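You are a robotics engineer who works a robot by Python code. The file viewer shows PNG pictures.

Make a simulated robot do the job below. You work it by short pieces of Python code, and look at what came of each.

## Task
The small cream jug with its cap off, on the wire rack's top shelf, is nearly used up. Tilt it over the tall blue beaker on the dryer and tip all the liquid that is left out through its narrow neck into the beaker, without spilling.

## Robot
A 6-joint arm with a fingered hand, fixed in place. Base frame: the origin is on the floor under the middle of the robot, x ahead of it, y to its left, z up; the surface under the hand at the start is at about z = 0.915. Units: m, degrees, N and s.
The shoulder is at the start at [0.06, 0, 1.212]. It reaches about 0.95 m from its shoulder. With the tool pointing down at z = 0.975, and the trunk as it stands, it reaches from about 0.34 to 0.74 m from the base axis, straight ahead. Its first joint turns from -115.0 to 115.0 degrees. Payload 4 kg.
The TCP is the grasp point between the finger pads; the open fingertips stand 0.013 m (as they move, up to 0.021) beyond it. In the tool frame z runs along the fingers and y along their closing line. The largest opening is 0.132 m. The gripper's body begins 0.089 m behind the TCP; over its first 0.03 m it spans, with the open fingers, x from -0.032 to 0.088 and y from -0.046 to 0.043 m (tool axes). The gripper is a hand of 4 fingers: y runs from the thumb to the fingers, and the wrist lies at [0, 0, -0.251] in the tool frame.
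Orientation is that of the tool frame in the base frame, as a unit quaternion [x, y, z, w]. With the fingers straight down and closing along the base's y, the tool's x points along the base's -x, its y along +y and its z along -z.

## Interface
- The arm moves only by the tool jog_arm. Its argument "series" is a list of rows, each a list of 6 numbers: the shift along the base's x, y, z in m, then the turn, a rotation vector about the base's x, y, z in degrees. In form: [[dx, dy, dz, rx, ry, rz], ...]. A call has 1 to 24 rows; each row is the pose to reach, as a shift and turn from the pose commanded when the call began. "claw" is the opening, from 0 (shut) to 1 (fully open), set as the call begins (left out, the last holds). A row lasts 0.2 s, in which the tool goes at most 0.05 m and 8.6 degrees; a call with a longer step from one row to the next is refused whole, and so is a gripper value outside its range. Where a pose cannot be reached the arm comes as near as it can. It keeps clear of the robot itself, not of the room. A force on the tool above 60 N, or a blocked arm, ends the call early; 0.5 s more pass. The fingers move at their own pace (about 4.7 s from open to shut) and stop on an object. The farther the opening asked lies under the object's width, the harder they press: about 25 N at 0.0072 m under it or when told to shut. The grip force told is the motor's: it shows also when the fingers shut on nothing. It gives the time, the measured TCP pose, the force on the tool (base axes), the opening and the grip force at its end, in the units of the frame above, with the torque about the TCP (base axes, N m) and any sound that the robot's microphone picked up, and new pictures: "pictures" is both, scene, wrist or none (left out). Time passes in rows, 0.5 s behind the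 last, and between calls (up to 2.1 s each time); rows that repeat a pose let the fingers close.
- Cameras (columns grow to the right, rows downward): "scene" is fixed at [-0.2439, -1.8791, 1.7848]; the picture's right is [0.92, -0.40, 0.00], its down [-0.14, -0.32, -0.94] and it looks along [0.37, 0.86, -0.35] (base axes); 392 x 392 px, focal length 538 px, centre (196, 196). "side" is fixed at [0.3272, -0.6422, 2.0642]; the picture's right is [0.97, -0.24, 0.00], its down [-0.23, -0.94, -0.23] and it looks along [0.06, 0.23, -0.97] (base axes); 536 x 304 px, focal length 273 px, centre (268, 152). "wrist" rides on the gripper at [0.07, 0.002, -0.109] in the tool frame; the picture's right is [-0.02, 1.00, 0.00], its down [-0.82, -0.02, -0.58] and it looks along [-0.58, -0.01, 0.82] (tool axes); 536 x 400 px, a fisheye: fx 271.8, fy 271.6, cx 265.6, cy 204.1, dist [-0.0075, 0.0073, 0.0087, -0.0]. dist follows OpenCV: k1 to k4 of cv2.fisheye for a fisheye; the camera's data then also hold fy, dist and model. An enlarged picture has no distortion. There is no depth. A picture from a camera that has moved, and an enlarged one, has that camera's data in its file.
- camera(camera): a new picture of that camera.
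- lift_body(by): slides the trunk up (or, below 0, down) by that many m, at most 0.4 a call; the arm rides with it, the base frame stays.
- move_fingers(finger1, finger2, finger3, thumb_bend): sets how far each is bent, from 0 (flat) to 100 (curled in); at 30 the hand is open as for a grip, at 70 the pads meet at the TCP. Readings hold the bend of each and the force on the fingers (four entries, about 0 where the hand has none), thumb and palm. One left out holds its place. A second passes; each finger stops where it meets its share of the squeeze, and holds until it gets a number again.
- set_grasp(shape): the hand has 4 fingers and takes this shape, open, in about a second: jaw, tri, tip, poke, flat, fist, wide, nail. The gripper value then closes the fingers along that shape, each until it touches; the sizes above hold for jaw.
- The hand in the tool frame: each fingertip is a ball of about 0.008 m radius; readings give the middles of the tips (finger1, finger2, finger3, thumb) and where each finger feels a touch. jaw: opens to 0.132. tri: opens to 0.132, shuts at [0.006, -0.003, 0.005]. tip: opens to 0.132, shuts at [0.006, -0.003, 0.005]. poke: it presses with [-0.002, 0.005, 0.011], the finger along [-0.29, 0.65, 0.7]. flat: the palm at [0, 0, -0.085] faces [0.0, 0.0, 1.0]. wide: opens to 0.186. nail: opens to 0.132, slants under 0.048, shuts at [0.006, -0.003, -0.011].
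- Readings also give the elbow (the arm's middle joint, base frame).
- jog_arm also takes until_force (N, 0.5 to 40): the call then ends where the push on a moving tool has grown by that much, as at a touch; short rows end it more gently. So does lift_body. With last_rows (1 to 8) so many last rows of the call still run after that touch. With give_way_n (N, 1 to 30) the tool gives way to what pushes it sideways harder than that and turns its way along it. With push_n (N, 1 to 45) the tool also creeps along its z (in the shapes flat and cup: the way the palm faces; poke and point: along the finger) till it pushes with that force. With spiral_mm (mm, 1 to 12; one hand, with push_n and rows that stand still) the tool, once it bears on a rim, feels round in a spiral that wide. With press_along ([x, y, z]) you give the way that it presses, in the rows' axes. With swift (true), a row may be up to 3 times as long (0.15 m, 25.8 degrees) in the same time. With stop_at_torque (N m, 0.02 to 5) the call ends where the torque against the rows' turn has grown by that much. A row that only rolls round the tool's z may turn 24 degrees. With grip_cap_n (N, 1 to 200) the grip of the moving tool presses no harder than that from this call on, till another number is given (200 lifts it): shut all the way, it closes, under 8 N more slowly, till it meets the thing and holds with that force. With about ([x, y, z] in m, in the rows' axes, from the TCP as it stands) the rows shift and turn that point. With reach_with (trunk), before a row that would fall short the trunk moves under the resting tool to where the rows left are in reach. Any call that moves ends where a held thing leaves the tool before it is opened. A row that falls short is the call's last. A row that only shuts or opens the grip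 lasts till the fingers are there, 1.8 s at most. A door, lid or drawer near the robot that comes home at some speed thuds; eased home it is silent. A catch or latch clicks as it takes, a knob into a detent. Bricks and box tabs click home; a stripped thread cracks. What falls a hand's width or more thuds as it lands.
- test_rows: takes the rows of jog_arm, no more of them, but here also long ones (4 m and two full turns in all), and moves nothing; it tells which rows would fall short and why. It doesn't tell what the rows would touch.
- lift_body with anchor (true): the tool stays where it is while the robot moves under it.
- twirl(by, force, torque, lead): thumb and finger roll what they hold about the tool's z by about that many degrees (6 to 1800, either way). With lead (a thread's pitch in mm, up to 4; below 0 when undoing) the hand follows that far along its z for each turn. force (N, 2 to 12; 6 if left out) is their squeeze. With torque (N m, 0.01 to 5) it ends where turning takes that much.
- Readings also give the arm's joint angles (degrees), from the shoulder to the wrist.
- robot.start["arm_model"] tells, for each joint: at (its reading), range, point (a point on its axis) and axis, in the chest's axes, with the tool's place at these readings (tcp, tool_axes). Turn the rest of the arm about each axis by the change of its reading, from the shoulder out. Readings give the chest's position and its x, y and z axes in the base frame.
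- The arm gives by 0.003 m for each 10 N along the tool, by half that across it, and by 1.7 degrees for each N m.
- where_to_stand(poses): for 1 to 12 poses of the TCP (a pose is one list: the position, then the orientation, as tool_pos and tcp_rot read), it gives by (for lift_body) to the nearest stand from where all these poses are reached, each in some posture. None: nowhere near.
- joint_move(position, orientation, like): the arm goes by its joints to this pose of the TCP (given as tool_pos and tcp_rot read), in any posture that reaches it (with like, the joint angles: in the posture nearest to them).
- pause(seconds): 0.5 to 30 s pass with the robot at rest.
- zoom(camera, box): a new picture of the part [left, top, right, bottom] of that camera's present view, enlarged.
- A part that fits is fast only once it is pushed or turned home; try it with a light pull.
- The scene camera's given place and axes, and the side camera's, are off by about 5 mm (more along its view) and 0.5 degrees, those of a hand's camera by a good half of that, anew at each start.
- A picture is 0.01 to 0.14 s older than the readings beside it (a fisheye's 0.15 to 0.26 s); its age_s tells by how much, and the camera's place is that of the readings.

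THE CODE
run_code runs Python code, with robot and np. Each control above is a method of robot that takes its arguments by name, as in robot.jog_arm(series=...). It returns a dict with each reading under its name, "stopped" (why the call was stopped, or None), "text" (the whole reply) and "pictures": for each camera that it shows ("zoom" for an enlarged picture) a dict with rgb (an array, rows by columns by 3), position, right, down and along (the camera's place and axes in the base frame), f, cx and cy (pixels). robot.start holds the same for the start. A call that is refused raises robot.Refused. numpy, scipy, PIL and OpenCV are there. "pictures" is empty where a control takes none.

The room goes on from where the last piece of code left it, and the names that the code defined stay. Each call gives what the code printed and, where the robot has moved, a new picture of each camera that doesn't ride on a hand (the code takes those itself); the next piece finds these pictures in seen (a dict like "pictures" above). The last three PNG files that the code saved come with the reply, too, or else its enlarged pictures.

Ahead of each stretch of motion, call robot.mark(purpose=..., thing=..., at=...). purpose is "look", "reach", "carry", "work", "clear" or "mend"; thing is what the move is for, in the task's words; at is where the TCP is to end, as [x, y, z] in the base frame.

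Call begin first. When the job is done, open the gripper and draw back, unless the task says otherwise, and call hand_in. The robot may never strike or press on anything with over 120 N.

Request:
begin()

```text
The code runs in /workdir/runs/start0.
clock: 0.0
tool_pos: [0.3511, -0.2091, 1.3381]
tcp_rot: [0.0, 1.0, 0.0, 0.001]
ft_force: [0.5, -0.4, 0.0]
wrist_torque: [0.02, -0.01, 0.03]
width: 0.1318
gripper_force: 0.1
shape: jaw
bend: [30.0, 30.0, 30.0, 30.0]
finger forces: [0.0, 0.0, 0.0, 0.1, 0.0, 0.0]
fingertips: [[0.018, 0.074, 0.005], [-0.0184, 0.074, 0.005], [-0.0183, -0.0736, 0.0049], [0.018, -0.074, 0.0051]]
joint angles: [35.6, 2.8, 0.0, 96.1, 0.0, 81.1, -125.7]
elbow: [0.1063, -0.0346, 1.6011]
trunk travel left (down, up): [-0.919, 0.071]
chest position: [-0.0008, 0.0008, 1.2124]
chest axes: [[1.0, 0.0004, 0.0], [-0.0004, 1.0, 0.0], [0.0, 0.0, 1.0]]
at 0 s; pictures: scene, side
```

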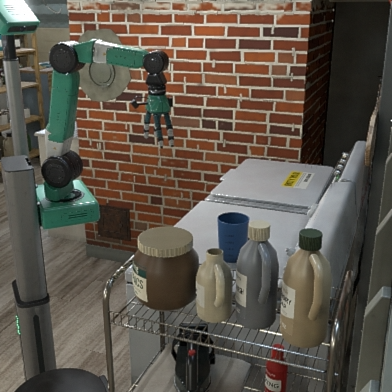

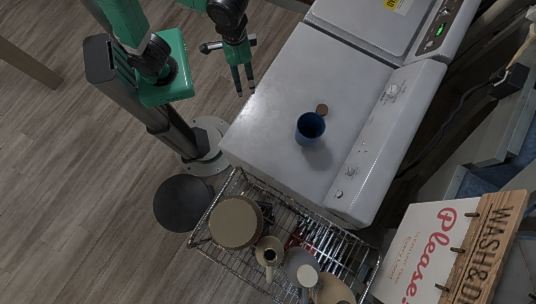

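```python
import json
from PIL import Image
print({k:(v if k not in('pictures',) else list(v)) for k,v in robot.start.items()})
def sv(p,name):
    Image.fromarray(np.asarray(p['rgb']).astype(np.uint8)).save(name)
z1=robot.zoom(camera='scene',box=[170,200,300,330]); 
z2=robot.zoom(camera='side',box=[230,214,320,304])
z3=robot.zoom(camera='side',box=[275,90,355,170])
for z in (z1,z2,z3):
    p=z['pictures']['zoom']; print({k:v for k,v in p.items() if k!='rgb'}, p['rgb'].shape)
sv(z1['pictures']['zoom'],'z1.png');sv(z2['pictures']['zoom'],'z2.png');sv(z3['pictures']['zoom'],'z3.png')
```

```text
{'stopped': None, 'text': 'clock: 0.0\ntool_pos: [0.3511, -0.2091, 1.3381]\ntcp_rot: [0.0, 1.0, 0.0, 0.001]\nft_force: [0.5, -0.4, 0.0]\nwrist_torque: [0.02, -0.01, 0.03]\nwidth: 0.1318\ngripper_force: 0.1\nshape: jaw\nbend: [30.0, 30.0, 30.0, 30.0]\nfinger forces: [0.0, 0.0, 0.0, 0.1, 0.0, 0.0]\nfingertips: [[0.018, 0.074, 0.005], [-0.0184, 0.074, 0.005], [-0.0183, -0.0736, 0.0049], [0.018, -0.074, 0.0051]]\njoint angles: [35.6, 2.8, 0.0, 96.1, 0.0, 81.1, -125.7]\nelbow: [0.1063, -0.0346, 1.6011]\ntrunk travel left (down, up): [-0.919, 0.071]\nchest position: [-0.0008, 0.0008, 1.2124]\nchest axes: [[1.0, 0.0004, 0.0], [-0.0004, 1.0, 0.0], [0.0, 0.0, 1.0]]', 'clock': 0.0, 'tool_pos': [0.3511, -0.2091, 1.3381], 'tcp_rot': [0.0, 1.0, 0.0, 0.001], 'ft_force': [0.5, -0.4, 0.0], 'wrist_torque': [0.02, -0.01, 0.03], 'width': 0.1318, 'gripper_force': 0.1, 'shape': 'jaw', 'bend': [30.0, 30.0, 30.0, 30.0], 'finger forces': [0.0, 0.0, 0.0, 0.1, 0.0, 0.0], 'fingertips': [[0.018, 0.074, 0.005], [-0.0184, 0.074, 0.005], [-0.0183, -0.0736, 0.0049], [0.018, -0.074, 0.0051]], 'joint angles': [35.6, 2.8, 0.0, 96.1, 0.0, 81.1, -125.7], 'elbow': [0.1063, -0.0346, 1.6011], 'trunk travel left (down, up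)': [-0.919, 0.071], 'chest position': [-0.0008, 0.0008, 1.2124], 'chest axes': [[1.0, 0.0004, 0.0], [-0.0004, 1.0, 0.0], [0.0, 0.0, 1.0]], 'pictures': ['scene', 'wrist', 'side'], 'arm_model': {'at': [35.65, 2.81, 0.0, 96.08, -0.01, 81.11, -125.67], 'range': [[-112.0, 112.0], [-18.0, 155.0], [0.0, 0.0], [2.0, 147.0], [-164.0, 164.0], [-115.0, 115.0], [-172.0, 172.0]], 'point': [[0.06, 0.0, -0.1], [0.06, 0.0, 0.0], [0.0647, -0.0033, 0.1168], [0.1058, -0.0328, 0.3875], [0.1876, -0.0915, 0.4095], [0.3515, -0.209, 0.378], [0.3515, -0.209, 0.308]], 'axis': [[0.0, 0.0, -1.0], [0.5828, 0.8126, 0.0], [0.0, 0.0, 0.0], [0.5828, 0.8126, 0.0], [0.8029, -0.5758, -0.1545], [0.5828, 0.8126, -0.0001], [0.0, -0.0001, -1.0]], 'slides': [False, False, False, False, False, False, False], 'tcp': [0.3515, -0.2091, 0.1266], 'tool_axes': [[-1.0, -0.0004, 0.0], [-0.0004, 1.0, -0.0001], [0.0, -0.0001, -1.0]]}}
{'position': array([-0.2439, -1.8791,  1.7848]), 'right': array([ 0.9173, -0.3981,  0.    ]), 'down': array([-0.1375, -0.3168, -0.9385]), 'along': array([ 0.3736,  0.8609, -0.3454]), 'f': 1623.8, 'cx': 78.4, 'cy': -12.1, 'age_s': 0.033} (392, 392, 3)
{'position': array([ 0.3272, -0.6422,  2.0642]), 'right': array([ 0.9708, -0.2399,  0.    ]), 'down': array([-0.2334, -0.9443, -0.2318]), 'along': array([ 0.0556,  0.2251, -0.9728]), 'f': 923.6, 'cx': 244.4, 'cy': -209.4, 'age_s': 0.073} (304, 536, 3)
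{'position': array([ 0.3272, -0.6422,  2.0642]), 'right': array([ 0.9708, -0.2399,  0.    ]), 'down': array([-0.2334, -0.9443, -0.2318]), 'along': array([ 0.0556,  0.2251, -0.9728]), 'f': 1039.0, 'cx': 89.4, 'cy': 235.6, 'age_s': 0.073} (304, 536, 3)
at 0 s; pictures: z1.png, z2.png, z3.png
```

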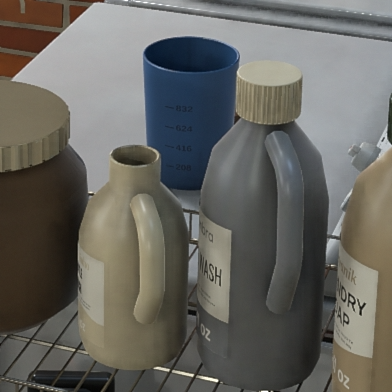

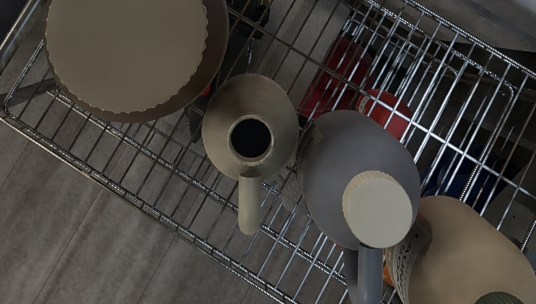

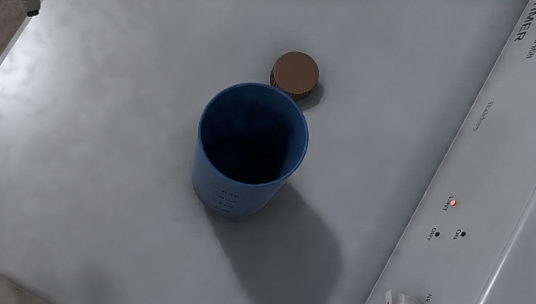

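```python
Z={}
def zm(cam,box,name):
    p=robot.zoom(camera=cam,box=box)['pictures']['zoom']; Z[name]=p
    im=Image.fromarray(np.asarray(p['rgb']).astype(np.uint8)); im=im.resize((im.width*2,im.height*2),Image.LANCZOS); im.save(name+'.png')
    return p
zm('scene',[175,243,260,328],'a1')
zm('side',[235,226,305,292],'a2')
zm('scene',[200,203,266,269],'a3')
def ray(p,u,v):
    d=np.array(p['along'])+np.array(p['right'])*(u-p['cx'])/p['f']+np.array(p['down'])*(v-p['cy'])/p['f']
    return np.array(p['position']),d/np.linalg.norm(d)
def tri(*rs):
    A=np.zeros((3,3));b=np.zeros(3)
    for o,d in rs:
        M=np.eye(3)-np.outer(d,d);A+=M;b+=M@o
    x=np.linalg.solve(A,b)
    return x,[np.linalg.norm((np.eye(3)-np.outer(d,d))@(x-o)) for o,d in rs]
def atz(r,z):
    o,d=r; return o+d*(z-o[2])/d[2]
def proj(p,X):
    d=np.asarray(X)-p['position']
    return np.stack([p['cx']+p['f']*(d@p['right'])/(d@p['along']),p['cy']+p['f']*(d@p['down'])/(d@p['along'])],-1)
```

```text
at 0 s; pictures: a1.png, a2.png, a3.png
```

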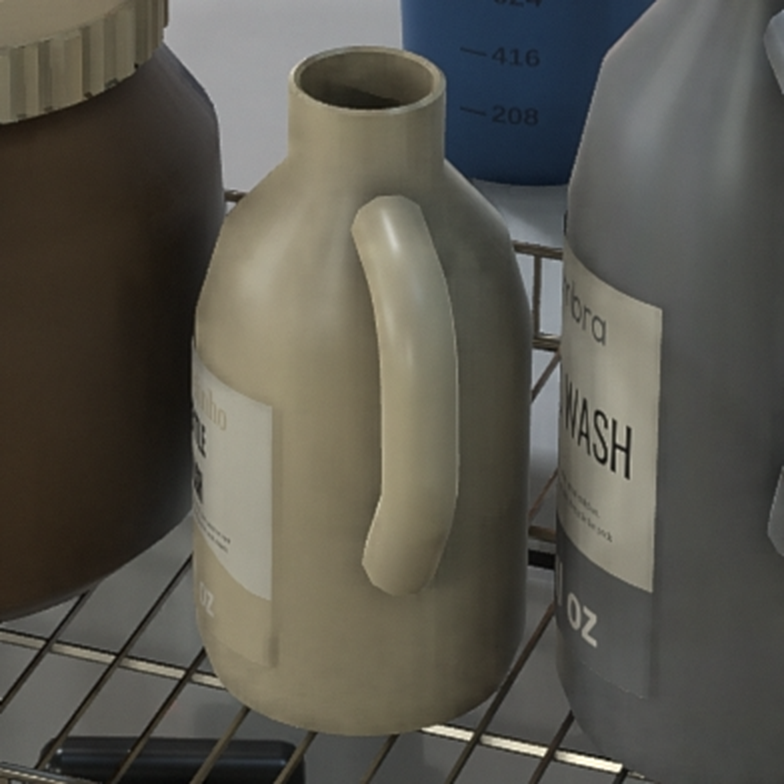

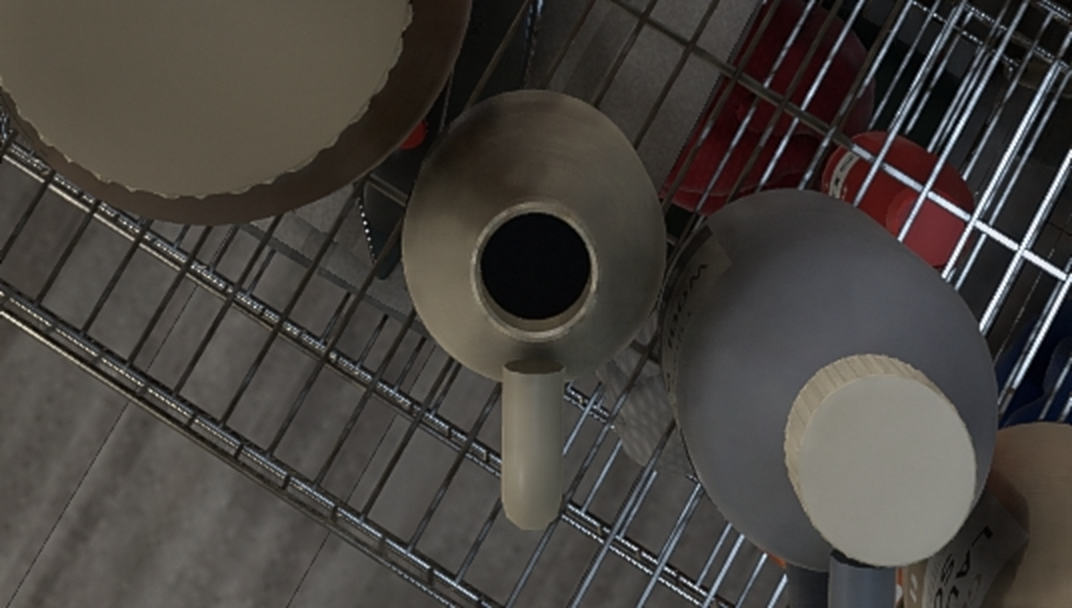

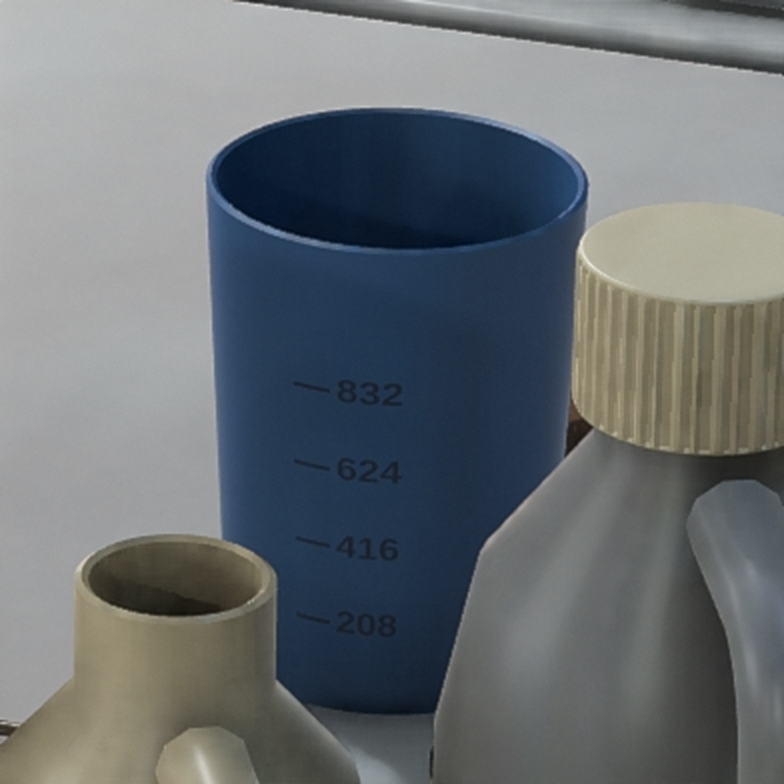

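```python
Z['z1']=z1['pictures']['zoom'];Z['z2']=z2['pictures']['zoom'];Z['z3']=z3['pictures']['zoom']
def R2(n,u,v): return ray(Z[n],u/2,v/2)
def R1(n,u,v): return ray(Z[n],u,v)
mouth,e=tri(R2('a1',367,78),R2('a2',534.5,271));print('mouth',mouth,e)
def wid(n,px,X): return px/Z[n]['f']*((X-Z[n]['position'])@Z[n]['along'])
print('neck od',wid('a1',156/2,mouth),wid('a2',128/2,mouth),wid('a2',137/2,mouth),'id',wid('a1',135/2,mouth))
bk,e=tri(R2('a3',398,180),R1('z3',254,134));print('beaker',bk,e,wid('a3',382/2,bk),wid('z3',109,bk))
gc,e=tri(R1('z1',270,74),R1('z2',379,212));print('greycap',gc,e,wid('z1',65,gc))
print('body w',wid('a1',337/2,mouth-[0,0,.08]),wid('a2',263/2,mouth-[0,0,.075]))
ht,e=tri(R2('a1',387,200),R2('a2',534,366));print('handle top',ht,e)
for z in (0.88,0.89,0.90,0.91,0.92): print(z,atz(R2('a1',362,736),z), np.linalg.norm((atz(R2('a1',362,736),z)-mouth)[:2]), atz(R2('a3',385,714),z),np.linalg.norm((atz(R2('a3',385,714),z)-bk)[:2]))
zm('side',[285,103,337,155],'b1')
zm('side',[170,154,390,304],'b2')
zm('scene',[90,140,342,392],'b3')
```

```text
mouth [ 0.30171866 -0.75291432  1.17271297] [np.float64(0.0038523421378400292), np.float64(0.003852342137839939)]
neck od 0.04349253760899915 0.0427327312149604 0.0457373763785123 id 0.03763777293086465
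beaker [ 0.56717539 -0.34734681  1.06714561] [np.float64(0.004029301920432499), np.float64(0.004029301920432405)] 0.11164649399192655 0.11011712906998522
greycap [ 0.39122047 -0.81988072  1.25952813] [np.float64(0.003977103584815151), np.float64(0.0039771035848149)] 0.053263004346218105
body w 0.09582980345203199 0.0954205125272194
handle top [ 0.2933708  -0.78481472  1.15165785] [np.float64(0.004226251570439365), np.float64(0.004226251570439534)]
0.88 [ 0.35087689 -0.64456081  0.88      ] 0.11898324889052292 [ 0.5750667  -0.32433818  0.88      ] 0.024324260661650814
0.89 [ 0.34430332 -0.65820515  0.89      ] 0.10384257460493643 [ 0.56601535 -0.34152167  0.89      ] 0.00593952409637943
0.9 [ 0.33772975 -0.67184948  0.9       ] 0.08870347466954585 [ 0.55696399 -0.35870515  0.9       ] 0.01527366098583623
0.91 [ 0.33115617 -0.68549381  0.91      ] 0.0735669210321533 [ 0.54791264 -0.37588864  0.91      ] 0.03443384929095621
0.92 [ 0.3245826  -0.69913814  0.92      ] 0.05843489245033962 [ 0.53886128 -0.39307212  0.92      ] 0.053781908833153036
at 0 s; pictures: b1.png, b2.png, b3.png
```

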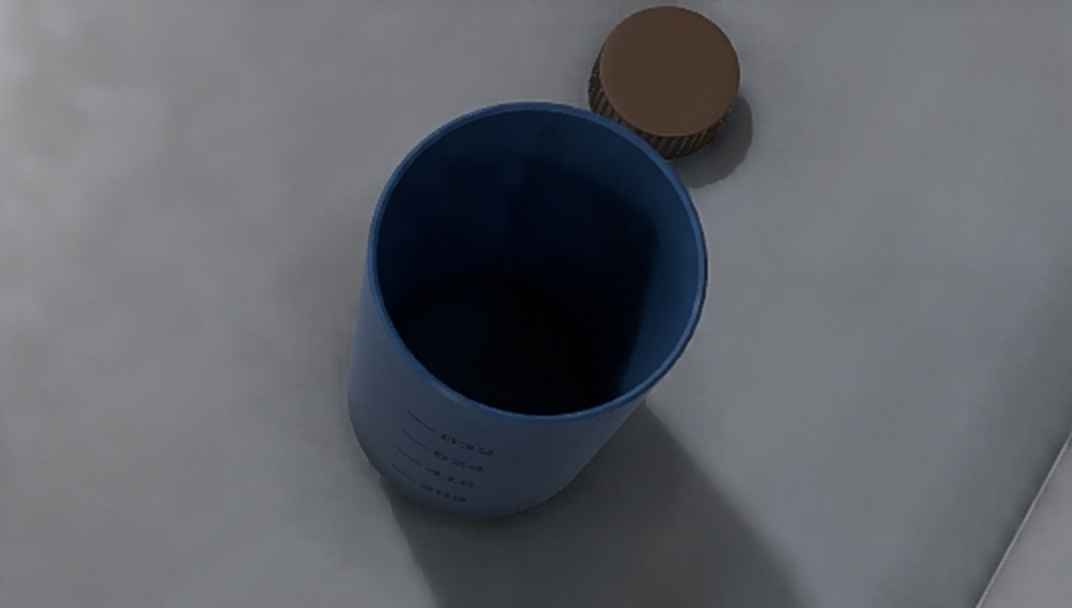

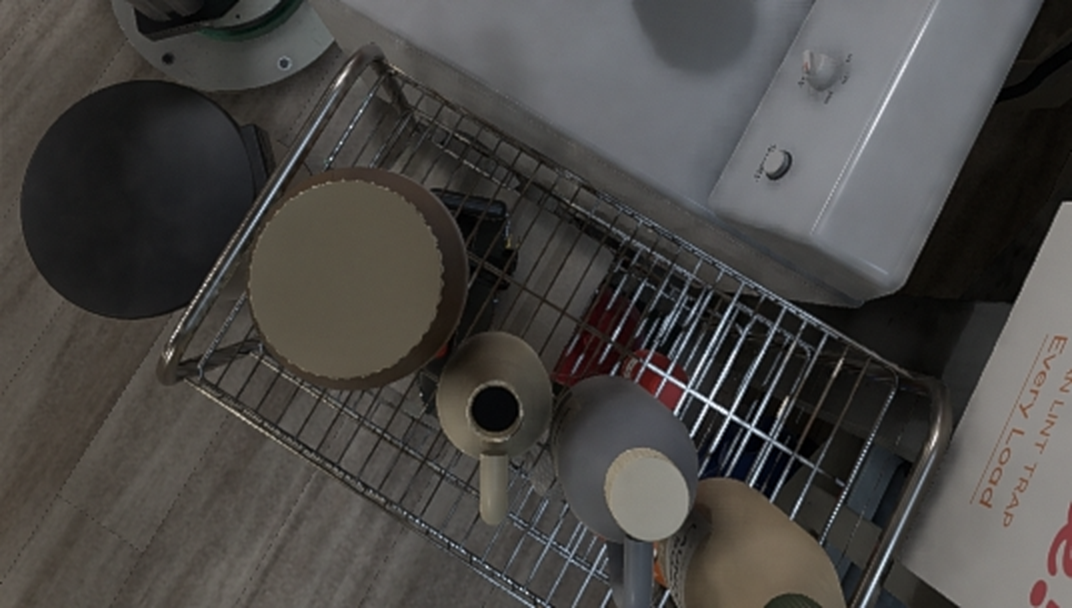

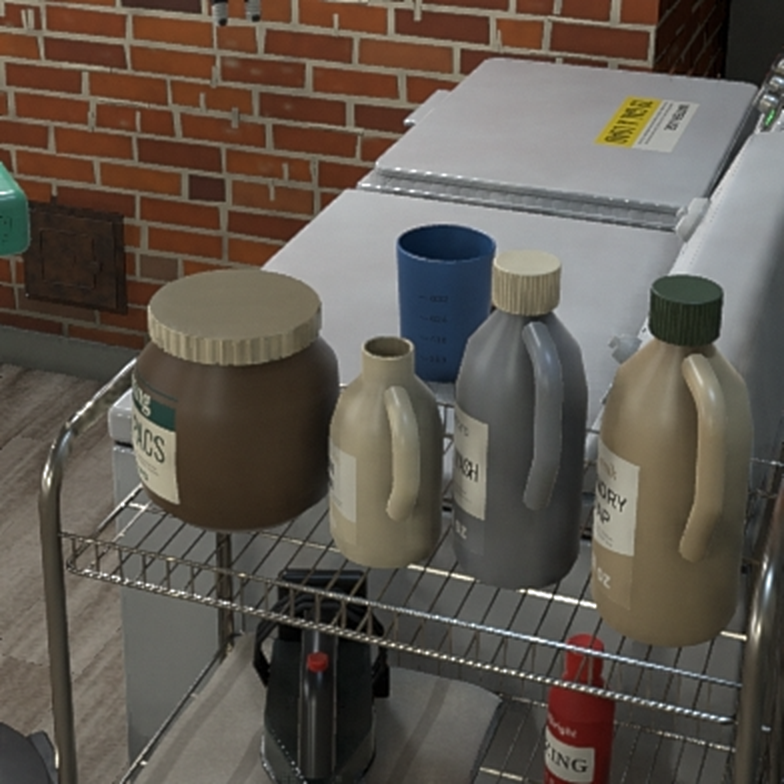

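```python
w=robot.camera(camera='wrist')['pictures']['wrist']; Z['w0']=w
print({k:v for k,v in w.items() if k!='rgb'})
Image.fromarray(np.asarray(w['rgb']).astype(np.uint8)).resize((1072,800),Image.LANCZOS).save('w0.png')
zm('scene',[115,60,205,150],'c1')
zm('side',[195,20,280,105],'c2')
```

```text
{'position': array([ 0.281 , -0.2075,  1.4476]), 'right': array([0.0239, 0.9997, 0.0012]), 'down': array([ 0.8162, -0.0202,  0.5774]), 'along': array([ 0.5772, -0.0129, -0.8164]), 'f': 271.8, 'cx': 265.6, 'cy': 204.1, 'fy': 271.6, 'dist': array([-0.0075,  0.0073,  0.0087, -0.    ]), 'model': 'fisheye', 'age_s': 0.214}
at 0 s; pictures: w0.png, c1.png, c2.png
```

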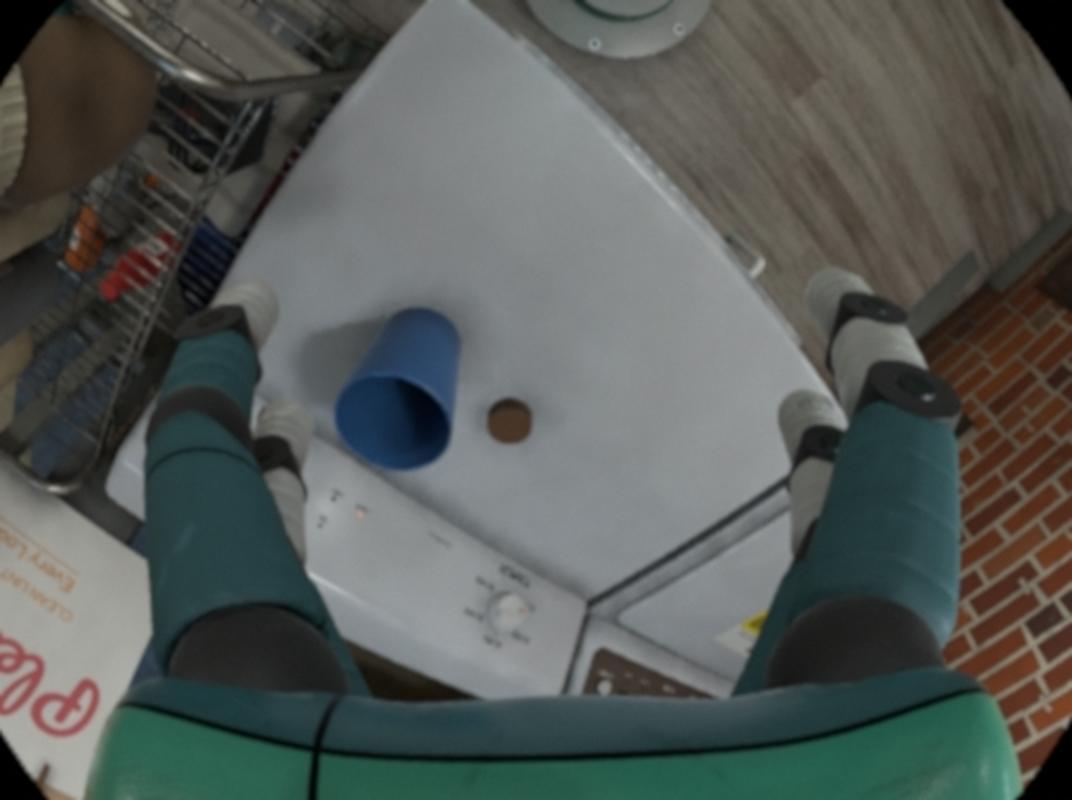

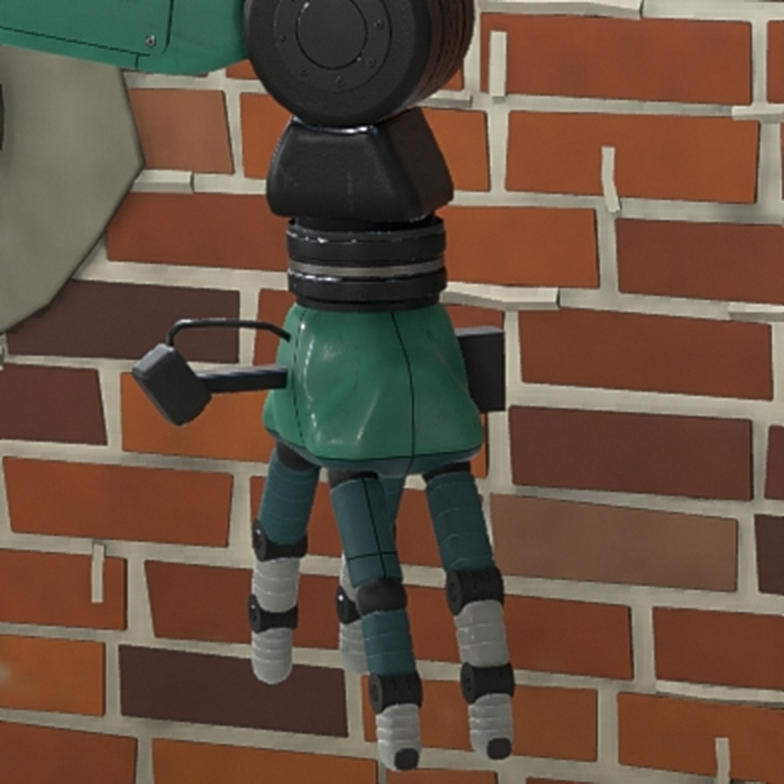

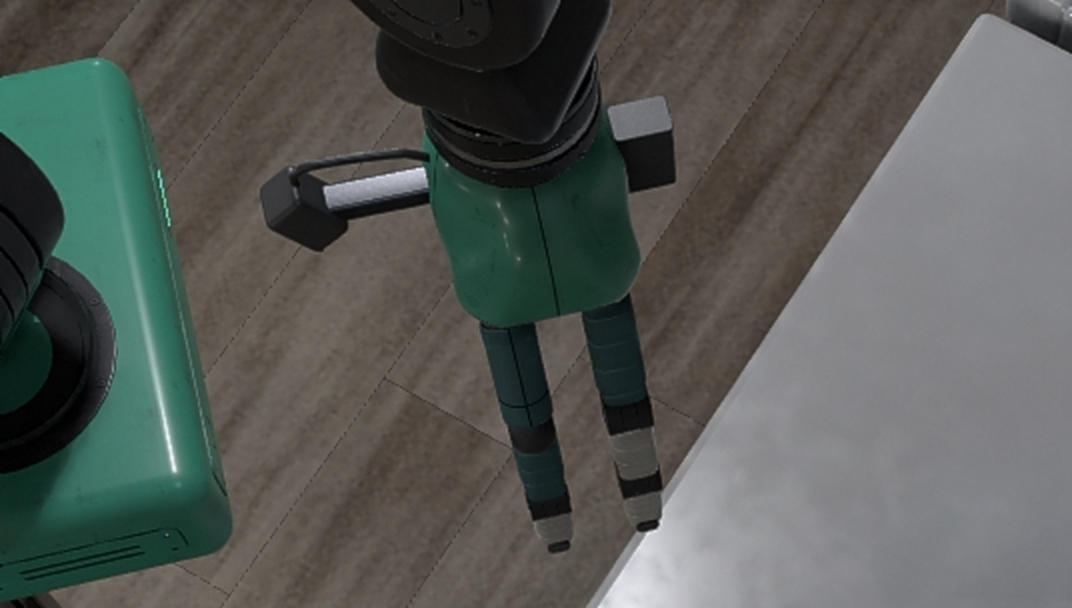

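```python
import cv2
from scipy.spatial.transform import Rotation as Rot
def fray(p,u,v):
    K=np.array([[p['f'],0,p['cx']],[0,p['fy'],p['cy']],[0,0,1]])
    x=(u-p['cx'])/p['f'];y=(v-p['cy'])/p['fy'];td=np.hypot(x,y);k=p['dist'];t=td
    for i in range(20): t=td/(1+k[0]*t**2+k[1]*t**4+k[2]*t**6+k[3]*t**8)
    d=np.cos(t)*p['along']+np.sin(t)*(x*p['right']+y*p['down'])/max(td,1e-9)
    return np.array(p['position']),d/np.linalg.norm(d)
def fproj(p,X):
    d=np.atleast_2d(X)-p['position'];x=d@p['right'];y=d@p['down'];z=d@p['along'];r=np.hypot(x,y);t=np.arctan2(r,z);k=p['dist']
    td=t*(1+k[0]*t**2+k[1]*t**4+k[2]*t**6+k[3]*t**8)
    return np.stack([p['cx']+p['f']*td*x/r,p['cy']+p['fy']*td*y/r],-1)
s=robot.start;R0=Rot.from_quat(s['tcp_rot']);tips=R0.apply(s['fingertips'])+s['tool_pos'];print(tips)
print(proj(Z['c1'],tips)*2);print(proj(Z['c2'],tips)*2);print(fproj(w,tips)*2)
print(fproj(w,bk)*2)
rb=fray(w,393/2,420/2)
print(tri(R2('a3',398,180),rb),tri(R2('b1',538.5,260.5),rb),tri(R2('a3',398,180),R2('b1',538.5,260.5),rb))
zm('wrist',[140,140,290,250],'w1')
print({k:v for k,v in Z['w1'].items() if k!='rgb'})
```

```text
[[ 0.33311004 -0.1351      1.33306401]
 [ 0.36950996 -0.1351      1.33313681]
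 [ 0.36940976 -0.2827      1.33323661]
 [ 0.33311024 -0.2831      1.33296401]]
[[292.36573023 664.14977782]
 [378.36245667 655.28101158]
 [511.134401   741.47389008]
 [420.54383947 752.40696582]]
[[479.64378851 208.1472997 ]
 [563.79286192 189.76884976]
 [642.74703434 501.28595086]
 [555.75828423 522.25245881]]
[[821.16482181 309.37688314]
 [790.52799675 424.53908861]
 [278.10907588 434.61503675]
 [241.16397331 322.0685903 ]]
[[383.24562019 426.73517306]]
(array([ 0.56544479, -0.33900325,  1.06262489]), [np.float64(0.0018858595798690464), np.float64(0.00188585957986923)]) (array([ 0.57494616, -0.34339118,  1.04719322]), [np.float64(0.0005121979996538331), np.float64(0.0005121979996540001)]) (array([ 0.56819305, -0.34223857,  1.06119264]), [np.float64(0.004064118234164376), np.float64(0.006176733841930024), np.float64(0.004171142532872239)])
{'position': array([ 0.281 , -0.2075,  1.4476]), 'right': array([0.0239, 0.9997, 0.0012]), 'down': array([ 0.8162, -0.0202,  0.5774]), 'along': array([ 0.5772, -0.0129, -0.8164]), 'f': 891.6, 'cx': 454.2, 'cy': 301.4, 'age_s': 0.214}
at 0 s; pictures: w1.png
```

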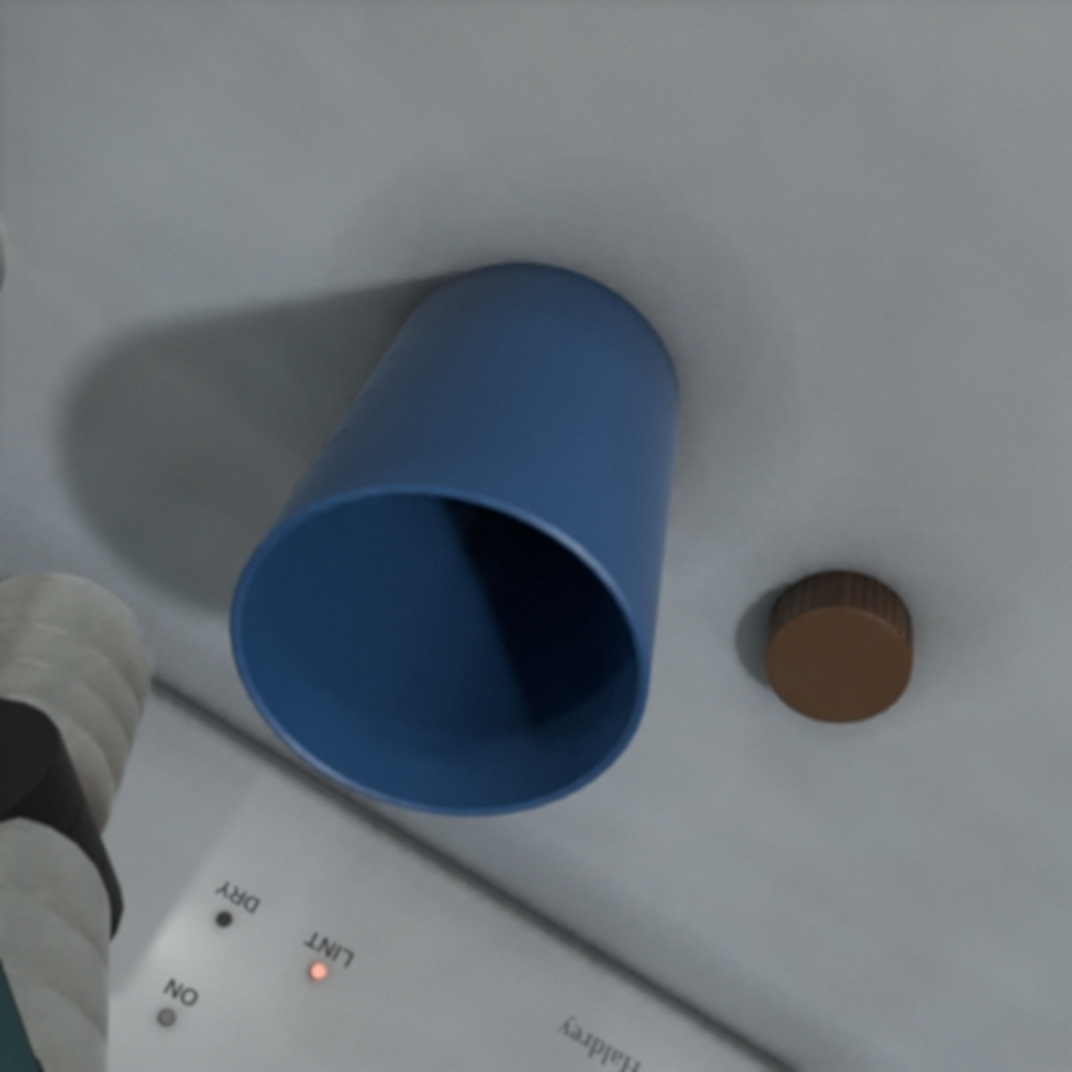

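```python
zm('side',[200,185,275,260],'d1')
zm('scene',[120,215,220,315],'d2')
zm('side',[335,125,400,190],'d3')
```

```text
at 0 s; pictures: d1.png, d2.png, d3.png
```

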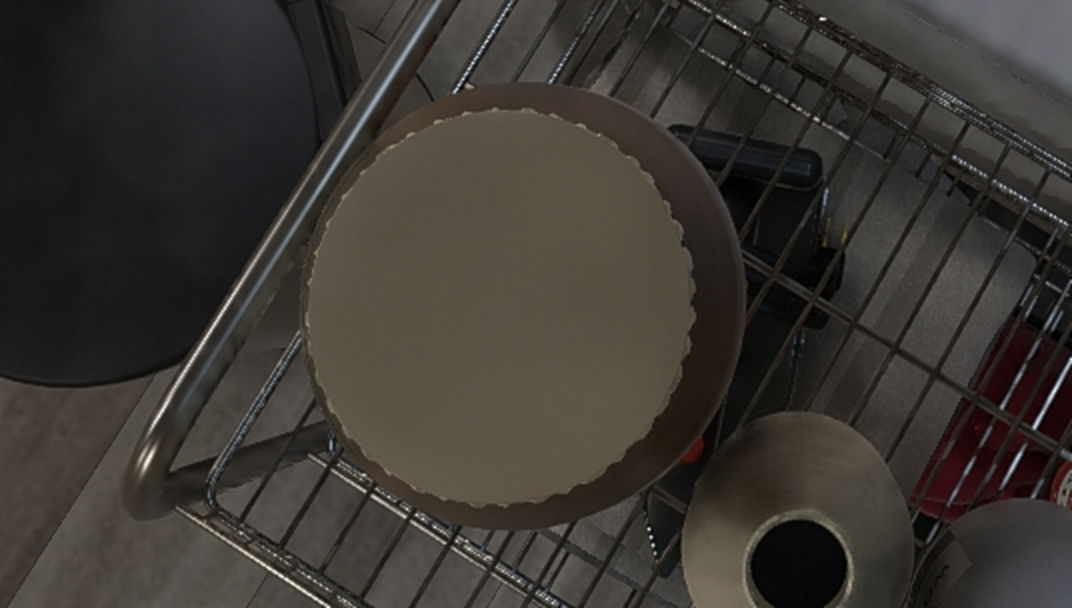

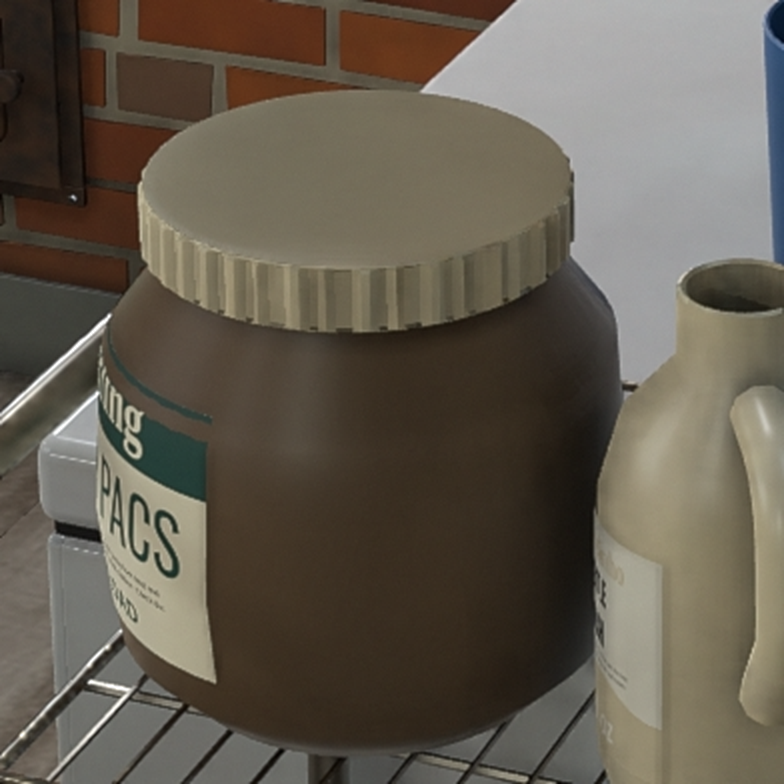

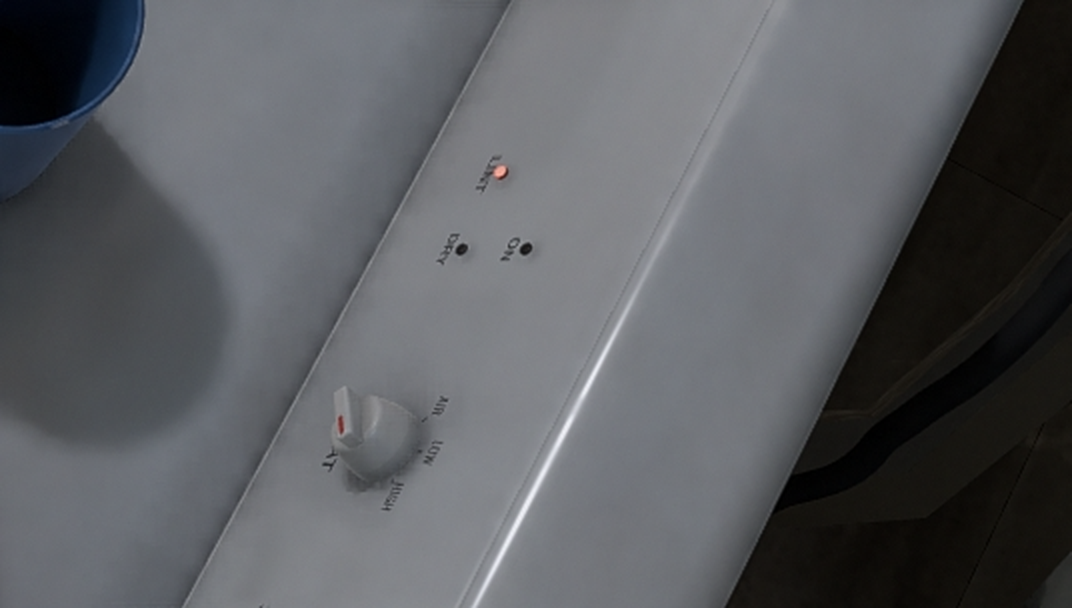

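```python
from scipy.optimize import least_squares
camof=lambda n: 'wrist' if n.startswith('w') else ('scene' if Z[n]['position'][1]<-1.5 else 'side')
def corr(p,c):
    q=dict(p);R=Rot.from_rotvec(c[3:6]);q['position']=p['position']+c[:3]
    for k in('right','down','along'):q[k]=R.apply(p[k])
    return q
pts={'lint':[('d3',501,172),('w1',318,971)],'dry':[('d3',461,249),('w1',224,919)],'on':[('d3',526,249),('w1',166,1017)],
 'gc':[('a3',697,253),('a2',886,474)],'ht':[('a1',387,200),('a2',534,366)]}
known=[('c1',tips[0],271,664),('c1',tips[1],357,656),('c1',tips[2],490,740),('c1',tips[3],399,751),('c2',tips[2],642,508),('c2',tips[3],554,529)]
circ={'bk':[('a3',[(207,182),(398,107),(589,186),(398,254),(260,232),(540,231)]),
            ('b1',[(368,258),(530,100),(709,262),(555,421)]),
            ('w1',[(231,625),(405,485),(651,675),(478,816)])],
      'mouth':[('a1',[(289,78),(367,45),(446,80),(367,113)]),('a2',[(471,271),(535,202),(599,271),(535,341)])],
      'cap':[('b1',[(600,70),(667,6),(740,72),(672,136)]),('w1',[(765,660),(838,606),(912,666),(840,723)])],
      'jar':[('d1',[(306,305),(503,108),(696,305),(497,506)]),('d2',[(138,187),(362,90),(574,175),(352,268)])]}
x0=[np.zeros(18)]
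for k,o in pts.items(): x0.append(tri(*[R2(*a) for a in o])[0])
x0+= [np.r_[bk,.055],np.r_[mouth,.022],np.r_[.66,-.25,.94,.025],np.r_[.2,-.63,1.19,.077]]
x0=np.concatenate(x0)
th=np.linspace(0,2*np.pi,1441)
def ring(c,r): return np.c_[c[0]+r*np.cos(th),c[1]+r*np.sin(th),np.full_like(th,c[2])]
def sd(P,q):
    d=np.linalg.norm(P-q,axis=1);i=np.argmin(d[:-1]);t=P[i+1]-P[i-1 if i else -2];t/=np.linalg.norm(t);e=q-P[i];return t[0]*e[1]-t[1]*e[0]
def res(x):
    C={'scene':x[:6],'side':x[6:12],'wrist':x[12:18]};r=[]
    for k,sc in(('scene',1),('side',1),('wrist',.55)):
        r+=list(C[k][:3]/(.004*sc))+list(C[k][3:]/np.radians(.35*sc))
    P={n:corr(Z[n],C[camof(n)]) for n in Z}
    i=18
    for k,o in pts.items():
        for n,u,v in o:r+=list((proj(P[n],x[i:i+3])*2-[u,v])/(4 if k in('ht','gc') else 1.5))
        i+=3
    for n,X,u,v in known:r+=list((proj(P[n],X)*2-[u,v])/3)
    for k,o in circ.items():
        for n,l in o:
            Q=proj(P[n],ring(x[i:i+3],x[i+3]))*2
            r+=[sd(Q,np.array(q))/1.5 for q in l]
        i+=4
    return np.array(r)
so=least_squares(res,x0,x_scale=.001);x=so.x
np.set_printoptions(precision=4,suppress=True,linewidth=150)
print(so.cost);CC={'scene':x[:6],'side':x[6:12],'wrist':x[12:18]}
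for k in CC:print(k,CC[k][:3],np.degrees(CC[k][3:]))
sg=np.sqrt(np.diag(np.linalg.inv(so.jac.T@so.jac)))
print(x[18:33].reshape(-1,3));print(x[33:].reshape(-1,4));print(sg[33:].reshape(-1,4))
PC={n:corr(Z[n],CC[camof(n)]) for n in Z}
```

```text
12.651775259630144
scene [ 0.0033 -0.0026 -0.0021] [ 0.1511  0.2511 -0.2136]
side [-0.0015 -0.0009 -0.001 ] [ 0.3071 -0.0558 -0.1899]
wrist [ 0.0022 -0.0016  0.0004] [-0.1407 -0.0286 -0.1157]
[[ 0.7813 -0.4464  0.9776]
 [ 0.7531 -0.4753  0.9774]
 [ 0.7654 -0.4876  1.0136]
 [ 0.3921 -0.82    1.2571]
 [ 0.2959 -0.7828  1.1482]]
[[ 0.5723 -0.3432  1.0629  0.0561]
 [ 0.3046 -0.7511  1.1693  0.0218]
 [ 0.6729 -0.2452  0.9358  0.0264]
 [ 0.2161 -0.627   1.1746  0.0752]]
[[0.0012 0.0014 0.0015 0.0002]
 [0.0013 0.0015 0.0014 0.0002]
 [0.0019 0.0018 0.0026 0.0002]
 [0.0011 0.0014 0.0013 0.0003]]
at 0 s; pictures: none, as the robot has not moved
```

```python
BK=x[33:37].copy();MO=x[37:41].copy();JAR=x[45:49].copy();GC=x[27:30].copy()
prof={'jug':(MO,[(1.1693,.0218),(1.146,.0218),(1.122,.039),(1.098,.0475),(0.995,.0475),(0.985,.043)]),
      'jar':(JAR,[(1.1746,.0752),(1.15,.0752),(1.11,.091),(1.0,.091),(0.985,.082)]),
      'grey':(GC,[(1.257,.0265),(1.225,.0265),(1.19,.046),(1.16,.055),(0.997,.055),(0.985,.05)])}
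def overlay(n,name,extra=None,p=None,sc=2):
    p=p or PC[n];im=cv2.resize(np.asarray(p['rgb']).astype(np.uint8),None,fx=sc,fy=sc,interpolation=cv2.INTER_CUBIC)
    pj=fproj if p.get('model')=='fisheye' else proj
    for k,(c,l) in prof.items():
        for z,r in l:
            Q=pj(p,ring([c[0],c[1],z],r))*sc
            for q in Q[::16]:cv2.circle(im,(int(q[0]),int(q[1])),1,(255,0,0),-1)
    if extra is not None:
        for q in pj(p,extra)*sc:cv2.circle(im,(int(q[0]),int(q[1])),2,(0,255,0),-1)
    Image.fromarray(im).save(name)
overlay('a1','o1.png');overlay('z2','o2.png');overlay('b3','o3.png',sc=3)
```

```text
at 0 s; pictures: o1.png, o2.png, o3.png
```

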